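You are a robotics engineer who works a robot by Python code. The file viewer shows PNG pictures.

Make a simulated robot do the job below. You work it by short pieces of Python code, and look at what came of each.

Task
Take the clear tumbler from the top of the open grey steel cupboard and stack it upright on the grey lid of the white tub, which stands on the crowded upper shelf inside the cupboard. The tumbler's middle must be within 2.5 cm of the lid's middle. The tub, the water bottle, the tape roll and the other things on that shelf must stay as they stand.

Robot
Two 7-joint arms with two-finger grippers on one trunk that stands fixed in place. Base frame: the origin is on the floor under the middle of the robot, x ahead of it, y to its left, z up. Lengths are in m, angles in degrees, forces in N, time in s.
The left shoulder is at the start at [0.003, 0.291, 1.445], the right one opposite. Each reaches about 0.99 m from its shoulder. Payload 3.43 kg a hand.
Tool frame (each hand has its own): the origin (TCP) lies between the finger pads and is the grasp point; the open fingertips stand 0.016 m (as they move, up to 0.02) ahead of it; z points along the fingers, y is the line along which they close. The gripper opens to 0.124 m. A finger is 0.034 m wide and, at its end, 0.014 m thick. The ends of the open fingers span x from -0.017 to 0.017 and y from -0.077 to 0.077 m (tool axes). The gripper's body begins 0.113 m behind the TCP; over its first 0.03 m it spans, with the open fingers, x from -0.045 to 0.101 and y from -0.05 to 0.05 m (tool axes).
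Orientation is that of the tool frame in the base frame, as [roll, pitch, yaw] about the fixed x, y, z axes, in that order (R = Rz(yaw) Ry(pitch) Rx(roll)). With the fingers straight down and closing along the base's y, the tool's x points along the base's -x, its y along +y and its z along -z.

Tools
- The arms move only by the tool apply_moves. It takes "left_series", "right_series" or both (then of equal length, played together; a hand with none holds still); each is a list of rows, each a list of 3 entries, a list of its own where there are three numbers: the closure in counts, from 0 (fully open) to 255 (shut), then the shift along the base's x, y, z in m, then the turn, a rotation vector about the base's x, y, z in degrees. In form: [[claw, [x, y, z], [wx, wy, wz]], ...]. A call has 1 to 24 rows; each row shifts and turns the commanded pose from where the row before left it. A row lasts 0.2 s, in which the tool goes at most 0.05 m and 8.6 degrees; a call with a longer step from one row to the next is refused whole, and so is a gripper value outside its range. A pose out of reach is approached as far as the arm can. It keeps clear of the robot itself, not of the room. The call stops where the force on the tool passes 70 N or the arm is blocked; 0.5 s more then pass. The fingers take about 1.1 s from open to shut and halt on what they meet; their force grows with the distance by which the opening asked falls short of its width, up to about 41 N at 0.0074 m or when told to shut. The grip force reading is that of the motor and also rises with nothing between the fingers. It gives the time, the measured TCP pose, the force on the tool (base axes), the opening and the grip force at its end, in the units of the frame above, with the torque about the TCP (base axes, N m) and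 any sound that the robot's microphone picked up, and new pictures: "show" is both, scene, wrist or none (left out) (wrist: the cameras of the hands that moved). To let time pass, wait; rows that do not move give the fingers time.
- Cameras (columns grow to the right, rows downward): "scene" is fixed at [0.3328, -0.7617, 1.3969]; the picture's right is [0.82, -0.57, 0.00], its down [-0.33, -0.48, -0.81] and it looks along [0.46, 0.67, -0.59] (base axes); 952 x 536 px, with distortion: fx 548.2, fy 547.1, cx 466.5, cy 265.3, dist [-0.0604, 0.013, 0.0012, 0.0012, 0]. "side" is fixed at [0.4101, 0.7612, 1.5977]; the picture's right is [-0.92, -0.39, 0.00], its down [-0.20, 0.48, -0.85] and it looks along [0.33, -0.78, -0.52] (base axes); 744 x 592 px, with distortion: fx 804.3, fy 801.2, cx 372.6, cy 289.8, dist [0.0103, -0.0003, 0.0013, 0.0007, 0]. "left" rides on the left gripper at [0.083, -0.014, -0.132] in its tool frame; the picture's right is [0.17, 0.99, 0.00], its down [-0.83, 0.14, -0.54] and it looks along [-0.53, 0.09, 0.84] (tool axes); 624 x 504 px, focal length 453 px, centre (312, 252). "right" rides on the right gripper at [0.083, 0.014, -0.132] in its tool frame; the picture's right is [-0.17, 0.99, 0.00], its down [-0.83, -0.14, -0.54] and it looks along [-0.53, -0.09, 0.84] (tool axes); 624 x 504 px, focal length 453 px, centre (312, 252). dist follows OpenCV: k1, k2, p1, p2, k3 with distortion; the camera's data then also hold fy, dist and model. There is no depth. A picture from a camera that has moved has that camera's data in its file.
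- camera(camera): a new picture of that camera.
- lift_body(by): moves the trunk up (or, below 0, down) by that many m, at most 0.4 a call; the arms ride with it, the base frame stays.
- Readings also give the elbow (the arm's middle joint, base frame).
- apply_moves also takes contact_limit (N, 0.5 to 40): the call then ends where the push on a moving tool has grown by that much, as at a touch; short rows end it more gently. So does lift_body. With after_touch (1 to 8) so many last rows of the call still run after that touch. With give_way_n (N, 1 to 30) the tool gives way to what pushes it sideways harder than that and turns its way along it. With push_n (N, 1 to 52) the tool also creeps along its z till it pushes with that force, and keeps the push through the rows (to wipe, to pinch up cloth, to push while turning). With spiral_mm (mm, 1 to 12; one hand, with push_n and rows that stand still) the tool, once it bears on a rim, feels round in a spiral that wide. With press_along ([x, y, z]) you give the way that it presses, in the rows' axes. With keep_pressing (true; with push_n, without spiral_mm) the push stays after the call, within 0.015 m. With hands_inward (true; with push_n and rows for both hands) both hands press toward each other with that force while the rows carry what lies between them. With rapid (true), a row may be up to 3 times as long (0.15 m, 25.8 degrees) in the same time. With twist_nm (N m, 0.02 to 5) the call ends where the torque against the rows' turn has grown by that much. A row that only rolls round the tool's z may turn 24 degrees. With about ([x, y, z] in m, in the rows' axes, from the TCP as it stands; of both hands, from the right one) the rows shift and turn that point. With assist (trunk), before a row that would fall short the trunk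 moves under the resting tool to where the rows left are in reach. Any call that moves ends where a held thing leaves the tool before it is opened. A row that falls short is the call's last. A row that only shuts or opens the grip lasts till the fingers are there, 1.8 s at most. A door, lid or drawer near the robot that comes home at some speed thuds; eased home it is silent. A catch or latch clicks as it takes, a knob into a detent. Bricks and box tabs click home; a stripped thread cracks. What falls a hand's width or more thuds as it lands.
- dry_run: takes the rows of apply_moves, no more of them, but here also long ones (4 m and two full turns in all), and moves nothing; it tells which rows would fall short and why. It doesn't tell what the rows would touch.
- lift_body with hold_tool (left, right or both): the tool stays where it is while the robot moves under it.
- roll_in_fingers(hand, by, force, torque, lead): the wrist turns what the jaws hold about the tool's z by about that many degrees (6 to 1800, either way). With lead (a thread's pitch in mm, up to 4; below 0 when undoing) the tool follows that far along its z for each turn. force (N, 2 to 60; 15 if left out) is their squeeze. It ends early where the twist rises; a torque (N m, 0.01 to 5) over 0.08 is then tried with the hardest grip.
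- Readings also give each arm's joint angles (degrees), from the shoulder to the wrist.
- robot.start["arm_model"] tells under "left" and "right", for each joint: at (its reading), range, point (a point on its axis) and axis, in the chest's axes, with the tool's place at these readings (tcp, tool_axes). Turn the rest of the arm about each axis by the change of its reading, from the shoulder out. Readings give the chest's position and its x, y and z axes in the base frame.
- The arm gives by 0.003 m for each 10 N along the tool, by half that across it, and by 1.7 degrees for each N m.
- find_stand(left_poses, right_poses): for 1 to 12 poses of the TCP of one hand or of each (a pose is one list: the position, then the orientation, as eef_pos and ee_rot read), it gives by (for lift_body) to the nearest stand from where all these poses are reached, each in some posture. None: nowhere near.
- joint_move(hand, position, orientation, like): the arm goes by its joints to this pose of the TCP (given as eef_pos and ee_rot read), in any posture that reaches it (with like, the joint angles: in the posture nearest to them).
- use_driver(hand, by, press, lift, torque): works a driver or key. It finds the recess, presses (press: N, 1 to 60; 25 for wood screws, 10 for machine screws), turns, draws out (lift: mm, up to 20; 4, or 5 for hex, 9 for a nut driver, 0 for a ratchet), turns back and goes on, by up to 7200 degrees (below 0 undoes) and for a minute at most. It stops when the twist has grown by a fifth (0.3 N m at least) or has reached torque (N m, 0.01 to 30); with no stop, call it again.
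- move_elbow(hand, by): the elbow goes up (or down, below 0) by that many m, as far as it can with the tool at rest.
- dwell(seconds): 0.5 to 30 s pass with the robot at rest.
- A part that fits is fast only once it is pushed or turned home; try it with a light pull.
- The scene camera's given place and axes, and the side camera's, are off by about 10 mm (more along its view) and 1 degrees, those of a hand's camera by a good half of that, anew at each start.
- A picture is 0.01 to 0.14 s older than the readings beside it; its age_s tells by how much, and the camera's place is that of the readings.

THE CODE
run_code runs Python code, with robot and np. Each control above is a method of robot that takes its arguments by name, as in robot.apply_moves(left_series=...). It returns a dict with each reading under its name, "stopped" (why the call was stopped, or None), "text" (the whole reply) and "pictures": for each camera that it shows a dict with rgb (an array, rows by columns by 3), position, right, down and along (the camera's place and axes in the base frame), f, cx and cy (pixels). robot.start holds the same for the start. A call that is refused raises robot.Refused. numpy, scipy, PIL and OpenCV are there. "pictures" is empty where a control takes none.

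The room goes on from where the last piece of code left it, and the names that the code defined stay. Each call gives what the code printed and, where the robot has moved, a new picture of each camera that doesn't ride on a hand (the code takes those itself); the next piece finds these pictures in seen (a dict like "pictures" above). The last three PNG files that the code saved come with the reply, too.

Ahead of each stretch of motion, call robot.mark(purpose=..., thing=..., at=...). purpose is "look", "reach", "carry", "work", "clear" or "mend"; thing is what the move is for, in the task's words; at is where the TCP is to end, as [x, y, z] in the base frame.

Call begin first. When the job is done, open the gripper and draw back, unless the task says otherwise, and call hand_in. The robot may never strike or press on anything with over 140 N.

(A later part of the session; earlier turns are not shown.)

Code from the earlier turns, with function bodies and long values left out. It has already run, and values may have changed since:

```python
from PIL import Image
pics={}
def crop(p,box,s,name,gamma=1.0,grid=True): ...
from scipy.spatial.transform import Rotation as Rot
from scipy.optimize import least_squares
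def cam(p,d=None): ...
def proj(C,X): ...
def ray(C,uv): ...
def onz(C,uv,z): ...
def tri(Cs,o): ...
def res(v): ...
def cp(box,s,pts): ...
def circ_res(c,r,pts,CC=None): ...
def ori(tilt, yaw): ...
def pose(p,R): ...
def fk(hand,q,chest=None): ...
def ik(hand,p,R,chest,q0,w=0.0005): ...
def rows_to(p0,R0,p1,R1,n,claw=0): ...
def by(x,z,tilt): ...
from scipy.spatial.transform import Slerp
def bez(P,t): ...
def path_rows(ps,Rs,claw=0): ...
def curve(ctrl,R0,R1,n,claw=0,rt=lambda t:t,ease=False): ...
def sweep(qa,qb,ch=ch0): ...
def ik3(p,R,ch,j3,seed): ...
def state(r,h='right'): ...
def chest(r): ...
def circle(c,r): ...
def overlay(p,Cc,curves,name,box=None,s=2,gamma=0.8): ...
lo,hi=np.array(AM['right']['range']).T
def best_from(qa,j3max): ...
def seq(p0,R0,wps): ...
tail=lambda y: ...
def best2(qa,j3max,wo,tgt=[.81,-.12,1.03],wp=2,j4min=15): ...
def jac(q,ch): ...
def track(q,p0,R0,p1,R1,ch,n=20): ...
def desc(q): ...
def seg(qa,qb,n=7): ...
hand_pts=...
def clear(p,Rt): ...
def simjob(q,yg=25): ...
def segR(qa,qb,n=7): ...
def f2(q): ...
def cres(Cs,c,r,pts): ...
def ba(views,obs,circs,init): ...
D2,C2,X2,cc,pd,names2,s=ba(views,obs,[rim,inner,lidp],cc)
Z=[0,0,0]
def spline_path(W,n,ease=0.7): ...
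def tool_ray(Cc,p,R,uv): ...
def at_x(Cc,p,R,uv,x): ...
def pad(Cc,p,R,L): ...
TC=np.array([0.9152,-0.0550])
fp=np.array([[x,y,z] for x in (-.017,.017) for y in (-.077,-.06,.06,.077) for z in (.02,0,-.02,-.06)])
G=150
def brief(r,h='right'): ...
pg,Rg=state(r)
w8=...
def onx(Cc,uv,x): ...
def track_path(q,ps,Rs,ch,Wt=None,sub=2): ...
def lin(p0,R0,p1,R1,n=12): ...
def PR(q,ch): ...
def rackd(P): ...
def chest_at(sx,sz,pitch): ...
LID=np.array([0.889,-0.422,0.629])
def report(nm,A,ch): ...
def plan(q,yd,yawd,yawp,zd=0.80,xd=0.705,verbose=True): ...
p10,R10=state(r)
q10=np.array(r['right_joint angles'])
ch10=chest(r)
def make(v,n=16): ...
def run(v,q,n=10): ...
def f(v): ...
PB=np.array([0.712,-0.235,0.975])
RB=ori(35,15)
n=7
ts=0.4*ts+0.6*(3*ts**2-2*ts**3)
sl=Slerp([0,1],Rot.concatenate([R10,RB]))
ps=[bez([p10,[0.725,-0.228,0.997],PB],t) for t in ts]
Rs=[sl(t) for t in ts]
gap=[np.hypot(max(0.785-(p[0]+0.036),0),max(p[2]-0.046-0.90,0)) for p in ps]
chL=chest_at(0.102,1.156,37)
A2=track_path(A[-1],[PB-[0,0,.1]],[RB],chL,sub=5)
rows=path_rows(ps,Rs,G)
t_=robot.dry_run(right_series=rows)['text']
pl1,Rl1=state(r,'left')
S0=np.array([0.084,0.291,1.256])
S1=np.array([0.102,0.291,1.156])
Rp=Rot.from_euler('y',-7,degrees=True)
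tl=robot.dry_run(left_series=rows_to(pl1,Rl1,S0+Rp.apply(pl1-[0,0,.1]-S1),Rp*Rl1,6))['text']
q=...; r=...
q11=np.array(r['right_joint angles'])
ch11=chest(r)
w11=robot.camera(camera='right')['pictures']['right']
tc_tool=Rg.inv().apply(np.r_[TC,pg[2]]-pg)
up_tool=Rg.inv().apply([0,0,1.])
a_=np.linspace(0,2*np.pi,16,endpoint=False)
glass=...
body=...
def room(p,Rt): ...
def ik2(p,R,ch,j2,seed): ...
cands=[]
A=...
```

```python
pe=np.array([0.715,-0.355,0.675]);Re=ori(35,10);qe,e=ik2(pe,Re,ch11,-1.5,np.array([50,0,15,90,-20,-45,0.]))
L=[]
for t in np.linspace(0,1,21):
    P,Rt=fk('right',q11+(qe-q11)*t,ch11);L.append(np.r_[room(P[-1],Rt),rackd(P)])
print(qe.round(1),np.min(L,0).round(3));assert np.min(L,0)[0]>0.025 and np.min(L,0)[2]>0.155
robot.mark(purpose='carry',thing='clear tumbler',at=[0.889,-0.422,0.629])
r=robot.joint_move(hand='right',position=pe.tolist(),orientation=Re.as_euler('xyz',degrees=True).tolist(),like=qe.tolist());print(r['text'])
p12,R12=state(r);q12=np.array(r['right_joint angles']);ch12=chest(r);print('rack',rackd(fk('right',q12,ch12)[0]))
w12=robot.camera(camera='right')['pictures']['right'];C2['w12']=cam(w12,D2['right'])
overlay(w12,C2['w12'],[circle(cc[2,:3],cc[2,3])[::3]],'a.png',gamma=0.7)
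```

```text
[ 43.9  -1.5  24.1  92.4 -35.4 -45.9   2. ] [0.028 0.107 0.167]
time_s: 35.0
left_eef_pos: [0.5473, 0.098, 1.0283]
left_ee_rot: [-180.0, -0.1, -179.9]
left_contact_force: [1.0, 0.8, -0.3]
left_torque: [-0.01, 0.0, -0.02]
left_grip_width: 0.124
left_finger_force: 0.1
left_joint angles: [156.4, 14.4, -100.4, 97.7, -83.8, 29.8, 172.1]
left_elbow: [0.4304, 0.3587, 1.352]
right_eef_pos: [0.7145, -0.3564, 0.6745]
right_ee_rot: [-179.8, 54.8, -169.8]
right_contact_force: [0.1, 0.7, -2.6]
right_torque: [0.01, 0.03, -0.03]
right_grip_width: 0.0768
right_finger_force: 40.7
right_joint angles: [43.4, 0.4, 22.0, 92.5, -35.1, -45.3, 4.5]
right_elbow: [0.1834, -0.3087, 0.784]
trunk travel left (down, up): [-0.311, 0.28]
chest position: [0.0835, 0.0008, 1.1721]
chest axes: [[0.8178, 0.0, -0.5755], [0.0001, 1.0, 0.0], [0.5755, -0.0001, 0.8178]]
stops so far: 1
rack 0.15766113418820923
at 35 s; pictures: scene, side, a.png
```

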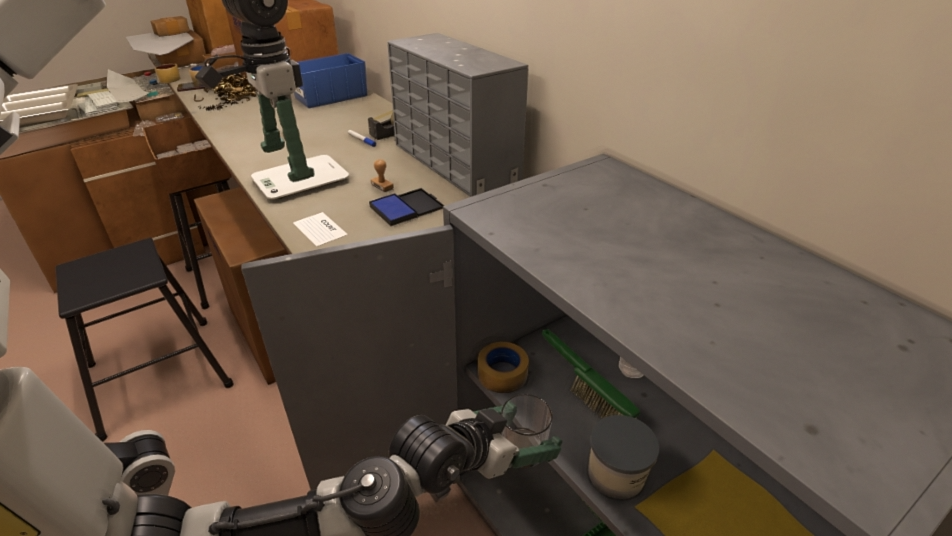

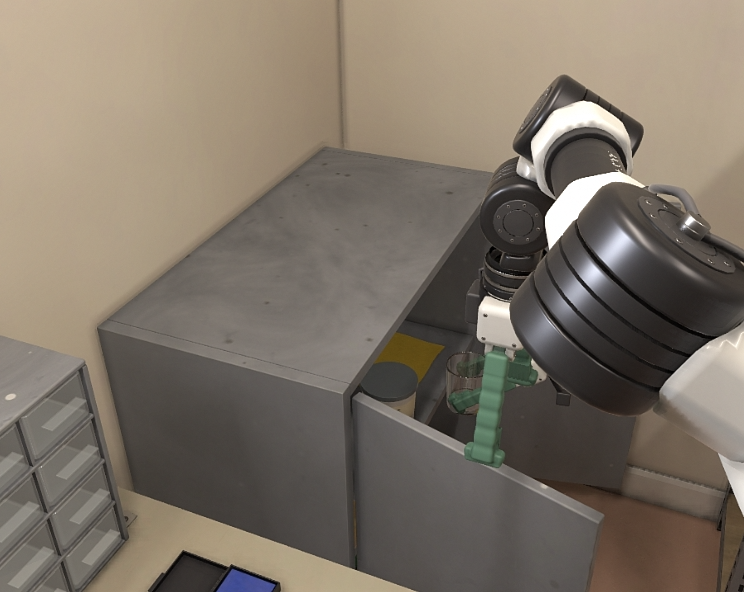

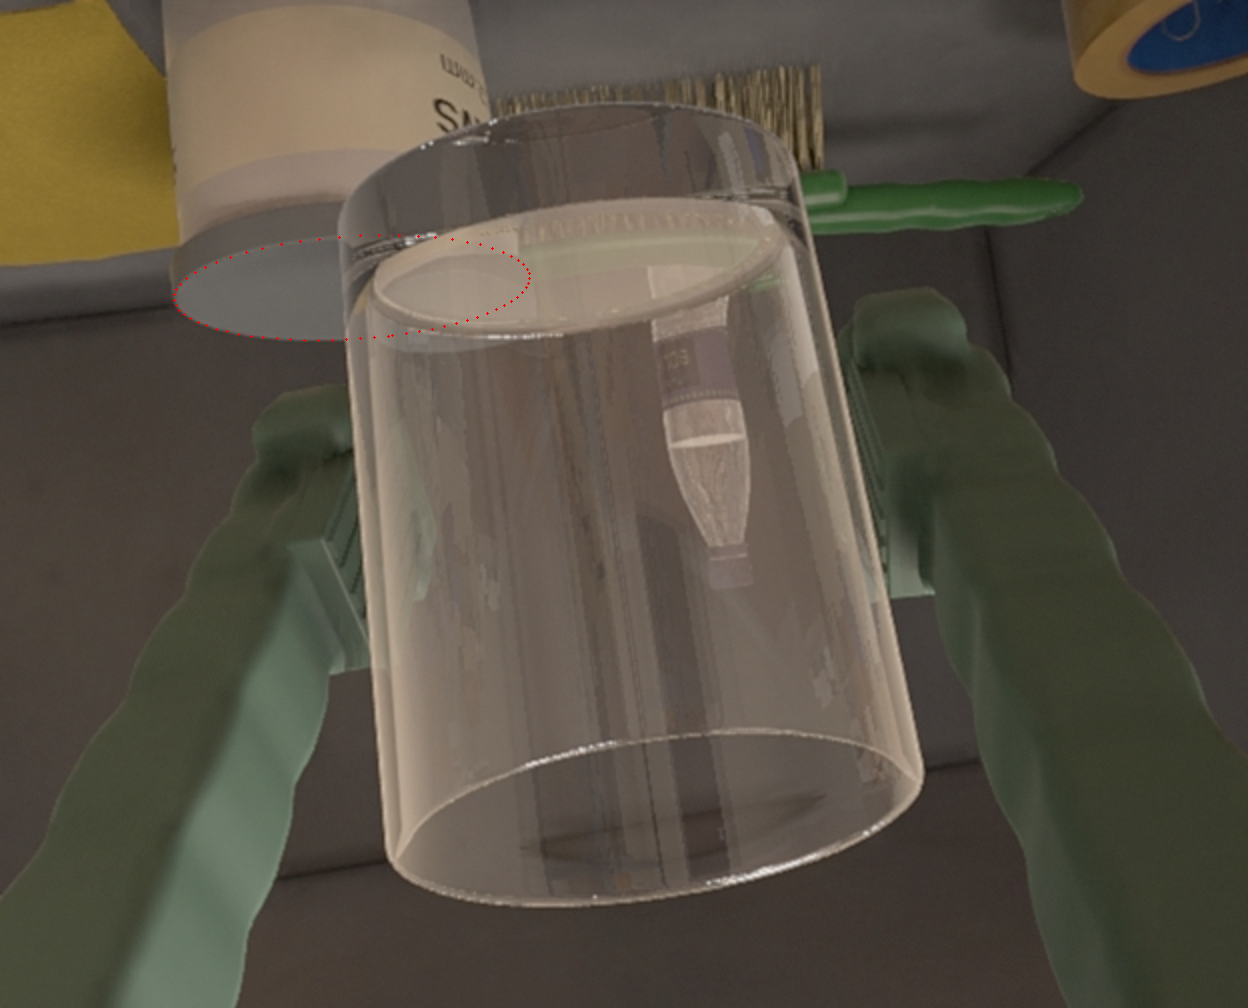

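```python
YP=-5;RP=Rot.from_euler('z',YP-26.7,degrees=True)*Rg
LC=np.array([0.889,-0.422]);off_t=RP.apply([0.0029,-0.001,-0.0042])
PP=np.r_[LC-off_t[:2],0.5835+0.0454];print(PP,RP.as_euler('xyz',degrees=True),RP.apply(up_tool))
PA=PP+[0,0,0.010]
n=13;ts=np.linspace(0,1,n+1);ts=0.3*ts+0.7*(3*ts**2-2*ts**3)
sl=Slerp([0,1],Rot.concatenate([R12,RP]));ps=[bez([p12,[0.80,-0.39,0.67],[0.885,-0.42,0.668],PA],t) for t in ts];Rs=[sl(min(1,t*1.1)) for t in ts]
A=track_path(q12,ps,Rs,ch12);print(report('in',A,ch12));print(np.round([room(p,R.as_matrix()) for p,R in zip(ps,Rs)],3).T)
rows=path_rows(ps,Rs,G);t_=robot.dry_run(right_series=rows+[[G,[0,0,-.02],Z]])['text'];print(t_)
assert t_.startswith('every') and min(rackd(fk('right',q,ch12)[0]) for q in A)>0.15
robot.mark(purpose='carry',thing='clear tumbler',at=PP.tolist())
r=robot.apply_moves(right_series=rows,show='wrist');print(r['text'])
w13=r['pictures']['right'];C2['w13']=cam(w13,D2['right'])
overlay(w13,C2['w13'],[circle(cc[2,:3],cc[2,3])[::3]],'a.png',gamma=0.7)
```

```text
[ 0.89416995 -0.42143378  0.6289    ] [179.8  55.  175. ] [-0.  0.  1.]
in: q [ 73.   6.  14.  41.  -6. -25.  -6.] elbow [ 0.36 -0.33  0.88] rack 0.157 j2min 0 |j5| 35 j6 -45 j4 93
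[[0.138 0.132 0.122 0.11  0.098 0.088 0.078 0.074 0.073 0.068 0.069 0.07  0.07  0.071]
 [0.106 0.098 0.084 0.067 0.05  0.039 0.037 0.034 0.03  0.026 0.021 0.016 0.011 0.009]]
every row is in reach
time_s: 38.0
left_eef_pos: [0.5474, 0.0979, 1.0281]
left_ee_rot: [180.0, -0.2, -180.0]
left_contact_force: [-0.1, -0.4, -0.8]
left_torque: [-0.01, -0.01, -0.01]
left_grip_width: 0.124
left_finger_force: 0.1
left_joint angles: [156.4, 14.4, -100.4, 97.7, -83.8, 29.8, 172.1]
left_elbow: [0.4304, 0.3587, 1.352]
right_eef_pos: [0.8954, -0.4199, 0.6403]
right_ee_rot: [179.7, 55.3, 174.7]
right_contact_force: [0.6, 0.1, -3.3]
right_torque: [-0.02, -0.01, -0.03]
right_grip_width: 0.0768
right_finger_force: 41.0
right_joint angles: [72.8, 5.4, 13.6, 41.2, -5.8, -24.3, -6.0]
right_elbow: [0.3612, -0.3324, 0.8766]
right joints allow a turn about the tool's z of: [320.0, -310.0]
trunk travel left (down, up): [-0.311, 0.28]
chest position: [0.0836, 0.0006, 1.1722]
chest axes: [[0.8178, 0.0001, -0.5755], [0.0, 1.0, 0.0002], [0.5755, -0.0002, 0.8178]]
stops so far: 1
at 38 s; pictures: scene, side, a.png
```

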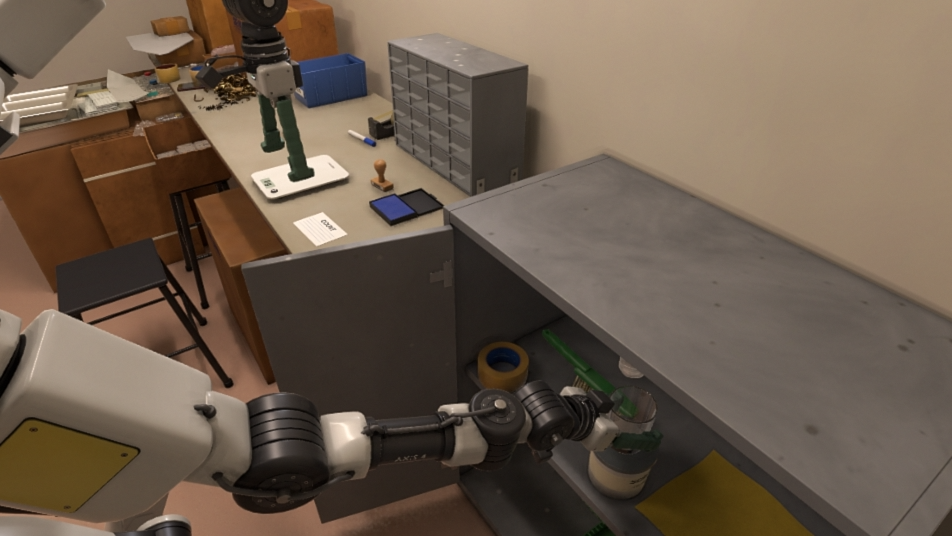

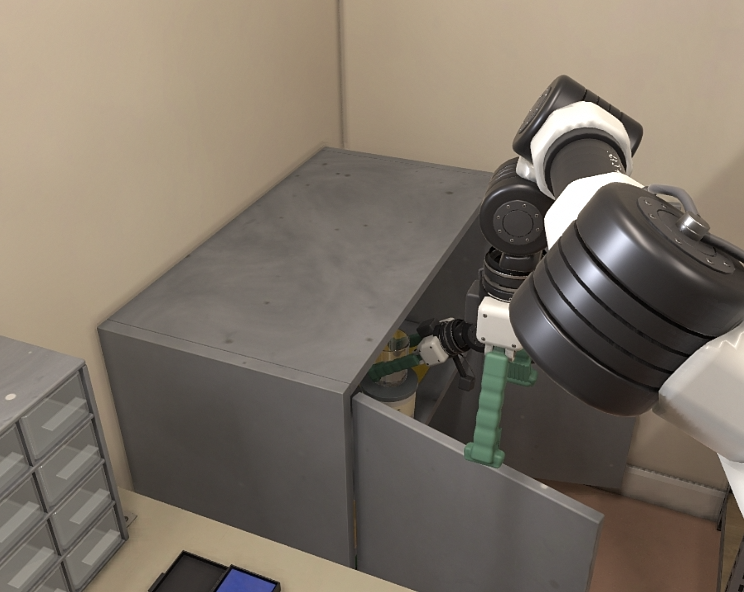

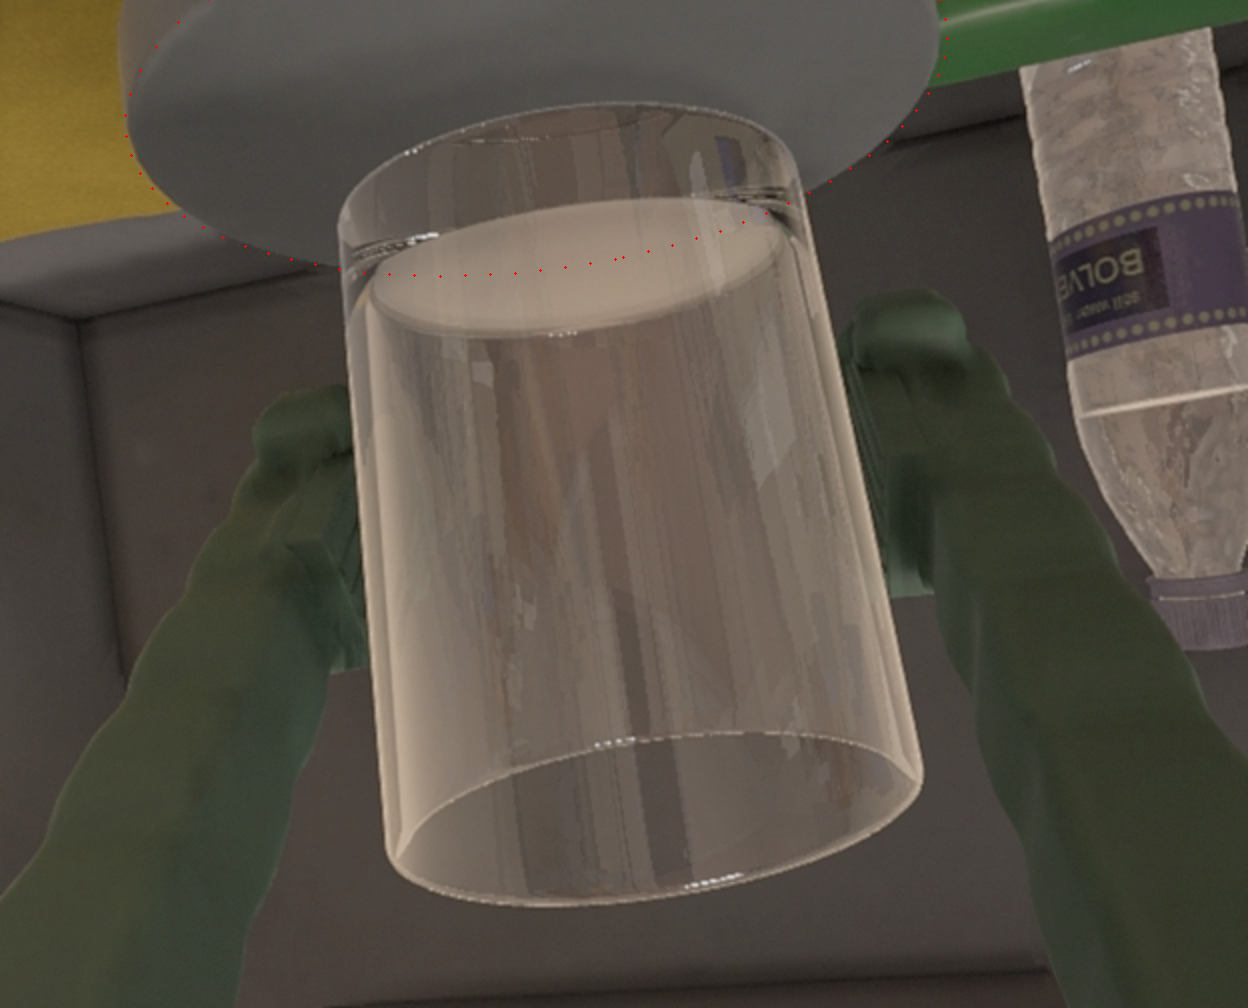

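```python
robot.mark(purpose='carry',thing='clear tumbler',at=PP.tolist())
rows=[[G,[-0.0005,-0.0007,-0.0035],Z]]*2+[[G,[0,0,-0.0015],Z]]*9
r=robot.apply_moves(right_series=rows,contact_limit=3.0,show='wrist');print(r['text'])
w14=r['pictures']['right'];Image.fromarray(np.hstack([w13['rgb'],w14['rgb']])).save('a.png')
```

```text
time_s: 39.8
left_eef_pos: [0.5472, 0.0981, 1.0282]
left_ee_rot: [180.0, -0.2, -180.0]
left_contact_force: [-0.3, 0.2, -0.2]
left_torque: [0.01, 0.0, -0.02]
left_grip_width: 0.124
left_finger_force: 0.1
left_joint angles: [156.4, 14.4, -100.4, 97.7, -83.8, 29.8, 172.1]
left_elbow: [0.4304, 0.3587, 1.352]
right_eef_pos: [0.8946, -0.4213, 0.6298]
right_ee_rot: [179.6, 55.3, 174.7]
right_contact_force: [0.4, -0.5, -1.6]
right_torque: [-0.04, -0.03, 0.02]
right_grip_width: 0.0768
right_finger_force: 41.2
right_joint angles: [73.5, 5.7, 13.5, 38.4, -5.8, -22.3, -6.1]
right_elbow: [0.3606, -0.3371, 0.8812]
right joints allow a turn about the tool's z of: [320.0, -310.0]
trunk travel left (down, up): [-0.311, 0.279]
chest position: [0.0834, 0.0008, 1.1722]
chest axes: [[0.8179, 0.0, -0.5753], [0.0, 1.0, 0.0], [0.5753, 0.0, 0.8179]]
stops so far: 1
stopped in row 7 (right hand): the force on the tool changed by as much as was asked; the commanded pose now lies on the row's line, as far along as the tool got
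at 40 s; pictures: scene, side, a.png
```

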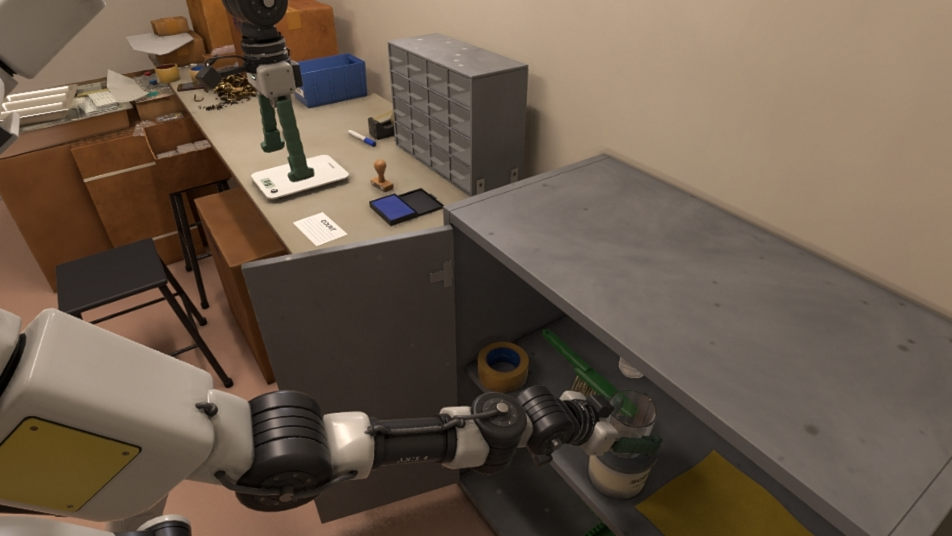

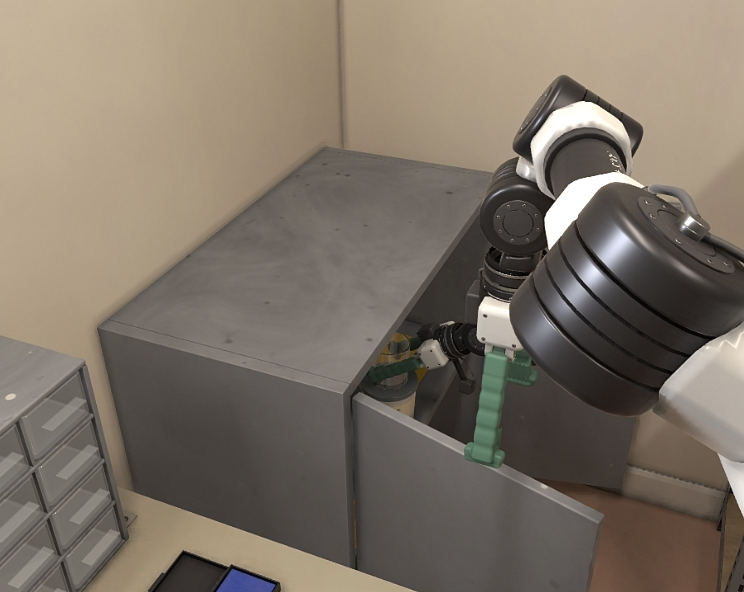

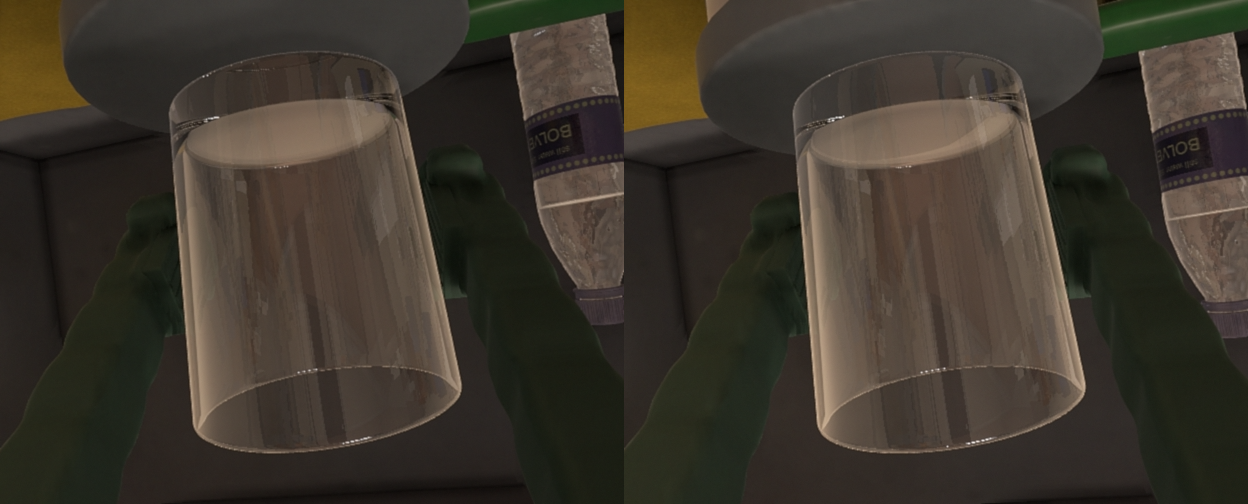

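```python
p14,R14=state(r);q14=np.array(r['right_joint angles']);ch14=chest(r)
h=np.array([np.cos(np.radians(-5.3)),np.sin(np.radians(-5.3)),0])
PE=p14-0.15*h+[0,0.012,0.045]
n=9;ts=np.linspace(0,1,n+1);ts=0.3*ts+0.7*(3*ts**2-2*ts**3)
ps=[bez([p14,p14-0.08*h+[0,0,0.025],PE],t) for t in ts]
sl=Slerp([0,1],Rot.concatenate([R14,ori(35,2)]));Rs=[sl(float(np.clip((t-0.4)/0.6,0,1))) for t in ts]
A=track_path(q14,ps,Rs,ch14);print(report('out',A,ch14))
print([round(float((np.linalg.norm((R.apply(fp)+p)[:,:2]-LC,axis=1)).min()-0.04),3) for p,R in zip(ps,Rs)])
print(np.round([room(p,R.as_matrix())[0] for p,R in zip(ps,Rs)],3))
rows=[[0,Z,Z]]+path_rows(ps,Rs,0);t_=robot.dry_run(right_series=rows)['text'];print(t_)
assert t_.startswith('every') and min(rackd(fk('right',q,ch14)[0]) for q in A)>0.145
robot.mark(purpose='clear',thing='clear tumbler',at=PE.tolist())
r=robot.apply_moves(right_series=rows,show='wrist');print(r['text'])
w15=r['pictures']['right'];C2['w15']=cam(w15,D2['right'])
overlay(w15,C2['w15'],[circle(cc[2,:3],cc[2,3])[::3],circle(np.r_[LC,0.5835+0.0917],.0393)[::3]],'a.png',gamma=0.7)
```

```text
out: q [ 47.   1.  20.  88. -23. -44.   1.] elbow [ 0.21 -0.31  0.79] rack 0.164 j2min 1 |j5| 23 j6 -44 j4 88
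[0.019, 0.019, 0.019, 0.019, 0.026, 0.037, 0.05, 0.063, 0.074, 0.08]
[0.078 0.082 0.086 0.091 0.091 0.096 0.104 0.111 0.116 0.12 ]
every row is in reach
time_s: 42.7
left_eef_pos: [0.5471, 0.098, 1.0282]
left_ee_rot: [180.0, -0.2, -180.0]
left_contact_force: [-0.2, -0.9, -0.3]
left_torque: [0.0, -0.01, 0.02]
left_grip_width: 0.124
left_finger_force: 0.0
left_joint angles: [156.4, 14.4, -100.4, 97.7, -83.8, 29.8, 172.1]
left_elbow: [0.4304, 0.3587, 1.352]
right_eef_pos: [0.7447, -0.3951, 0.6756]
right_ee_rot: [-179.6, 54.8, -177.5]
right_contact_force: [-0.5, 0.4, 0.6]
right_torque: [-0.02, 0.01, 0.0]
right_grip_width: 0.1235
right_finger_force: 0.1
right_joint angles: [46.4, 2.0, 19.5, 88.2, -23.2, -44.6, 2.1]
right_elbow: [0.2054, -0.3181, 0.7919]
right joints allow a turn about the tool's z of: [20.0, -290.0]
trunk travel left (down, up): [-0.311, 0.279]
chest position: [0.0833, 0.0007, 1.1722]
chest axes: [[0.818, 0.0, -0.5753], [0.0, 1.0, 0.0001], [0.5753, -0.0001, 0.818]]
stops so far: 1
at 43 s; pictures: scene, side, a.png
```

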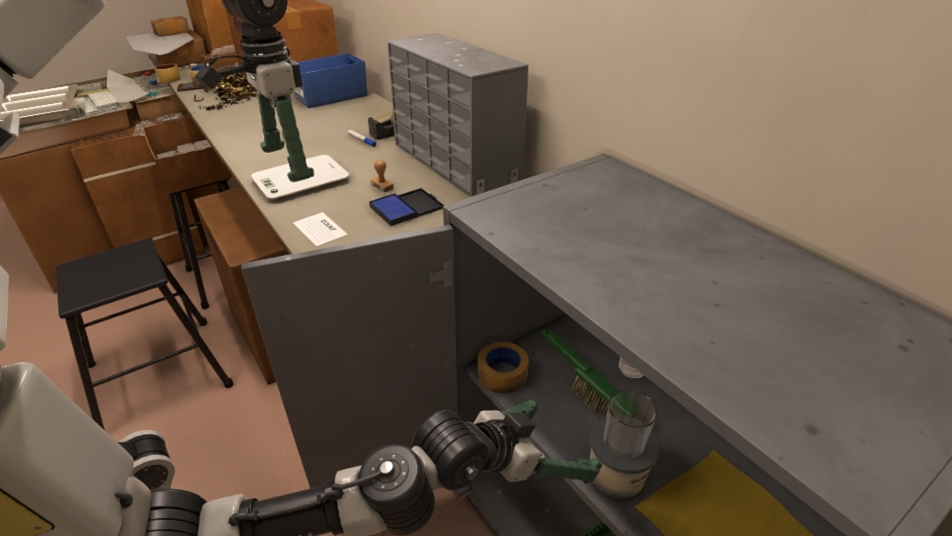

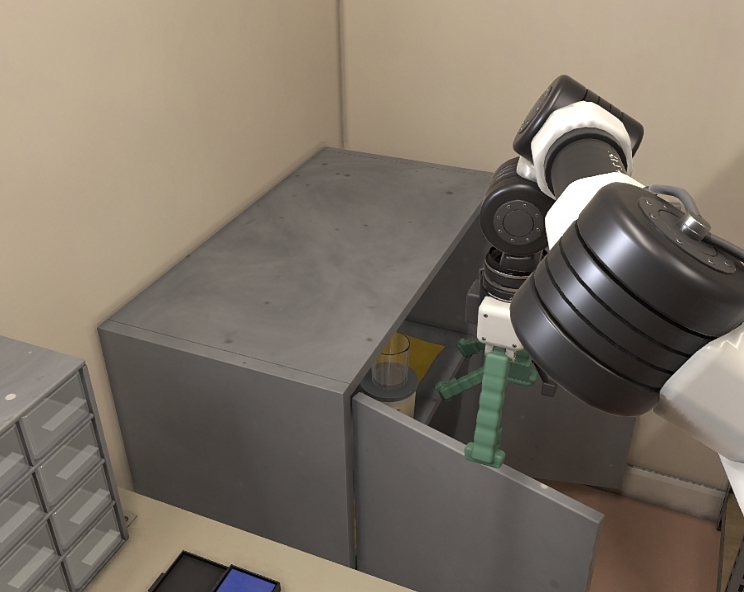

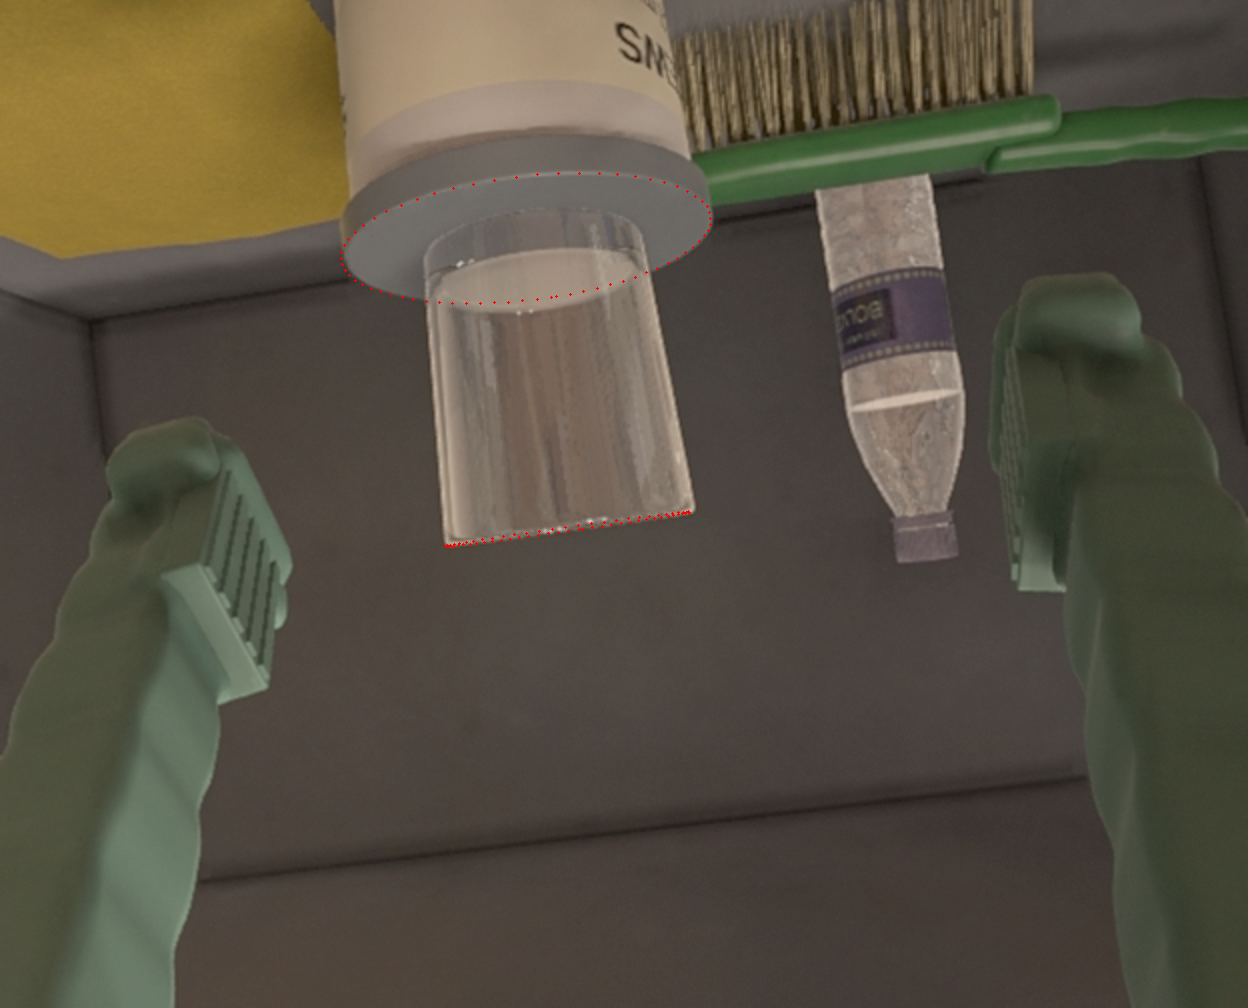

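```python
cv=[circle(cc[2,:3],cc[2,3])[::5],circle(np.r_[LC,0.5835+0.0917],.0393)[::5]]
overlay(seen['scene'],C2['scene'],cv,'t1.png',(460,310,740,536),3,0.7)
crop(pics['scene'],(460,310,740,536),3,'t0.png',0.7,grid=False)
Image.fromarray(np.hstack([np.array(Image.open('t0.png')),np.array(Image.open('t1.png'))])).save('a.png')
overlay(seen['side'],C2['side'],cv,'b.png',(340,315,450,425),8,0.7)
Image.fromarray(np.hstack([pics['side']['rgb'][480:592,640:744],seen['side']['rgb'][480:592,640:744]])).resize((1040,560),Image.BICUBIC).save('c.png')
import os;os.remove('t0.png');os.remove('t1.png')
```

```text
at 43 s; pictures: a.png, b.png, c.png
```

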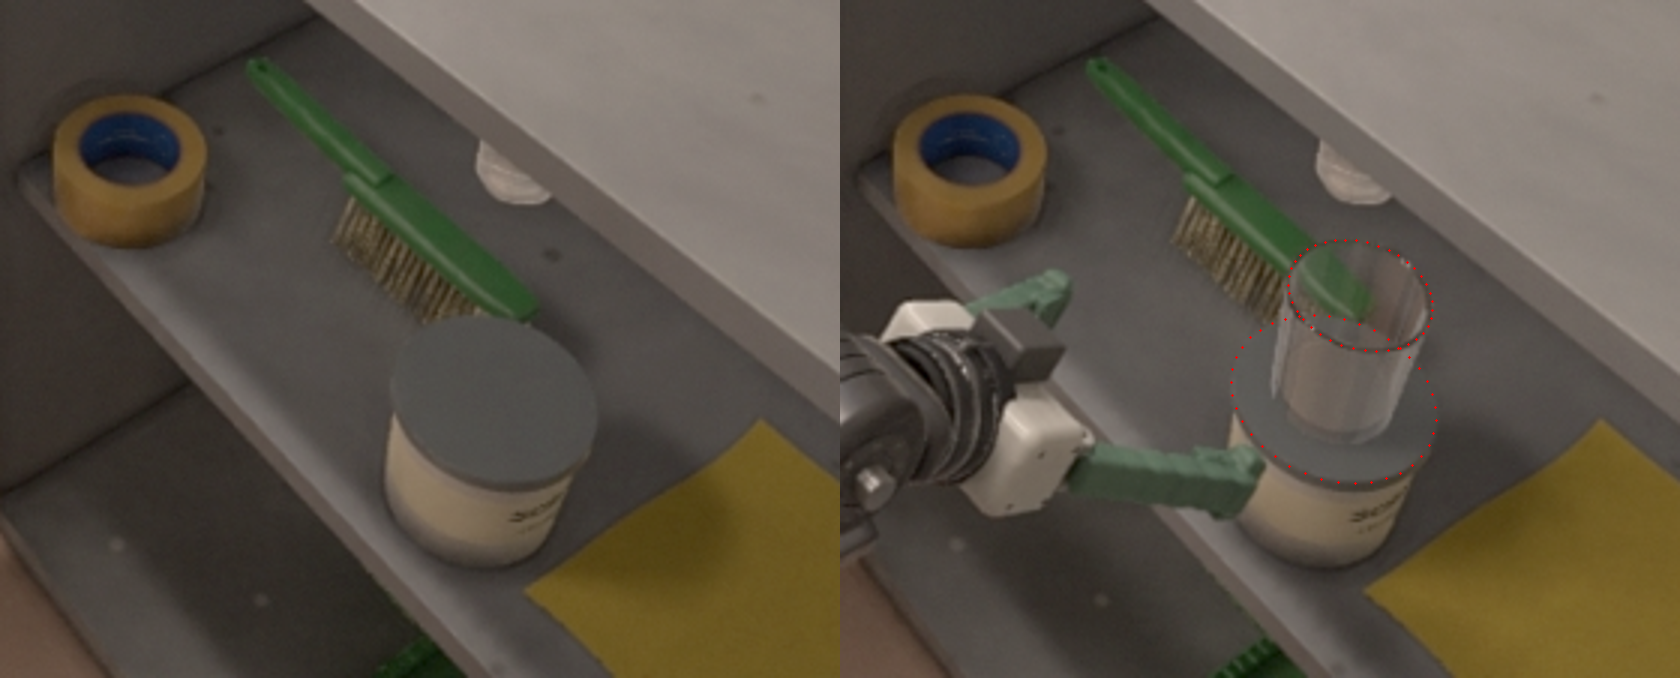

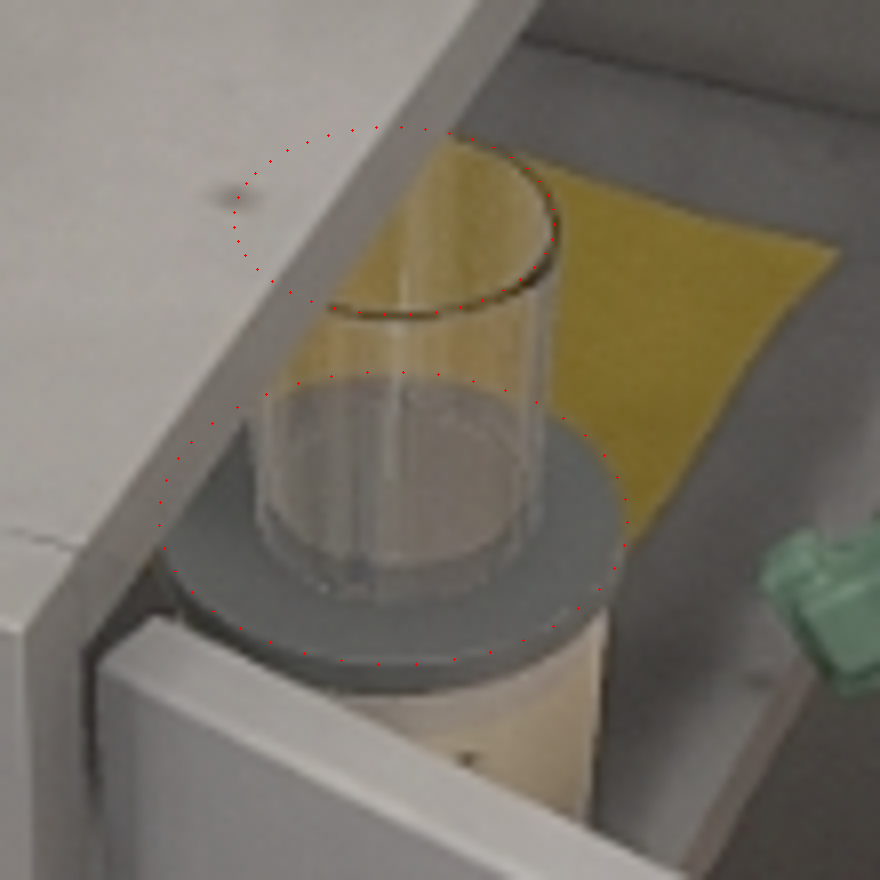

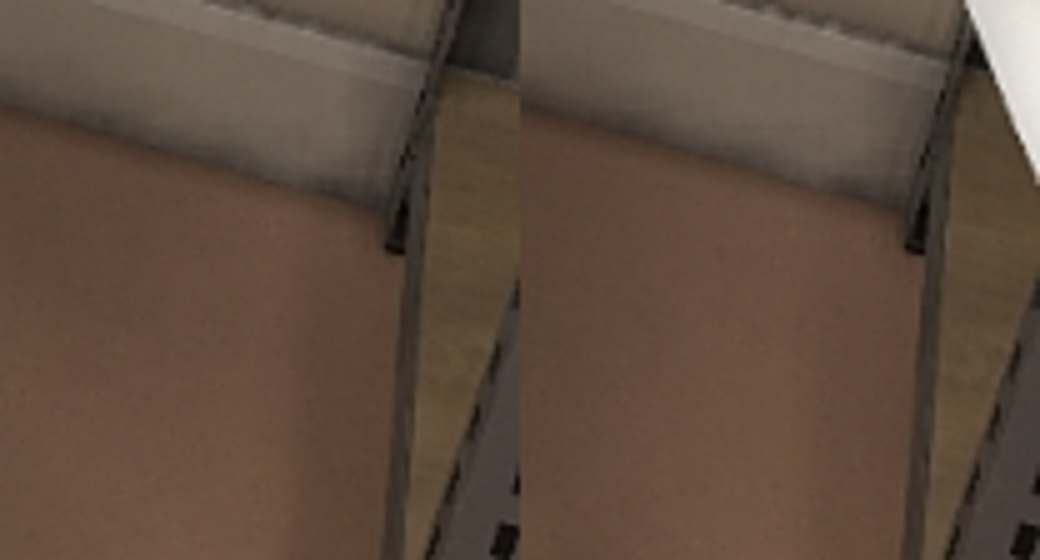

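Request:
hand_in()

```text
Handed in.
```

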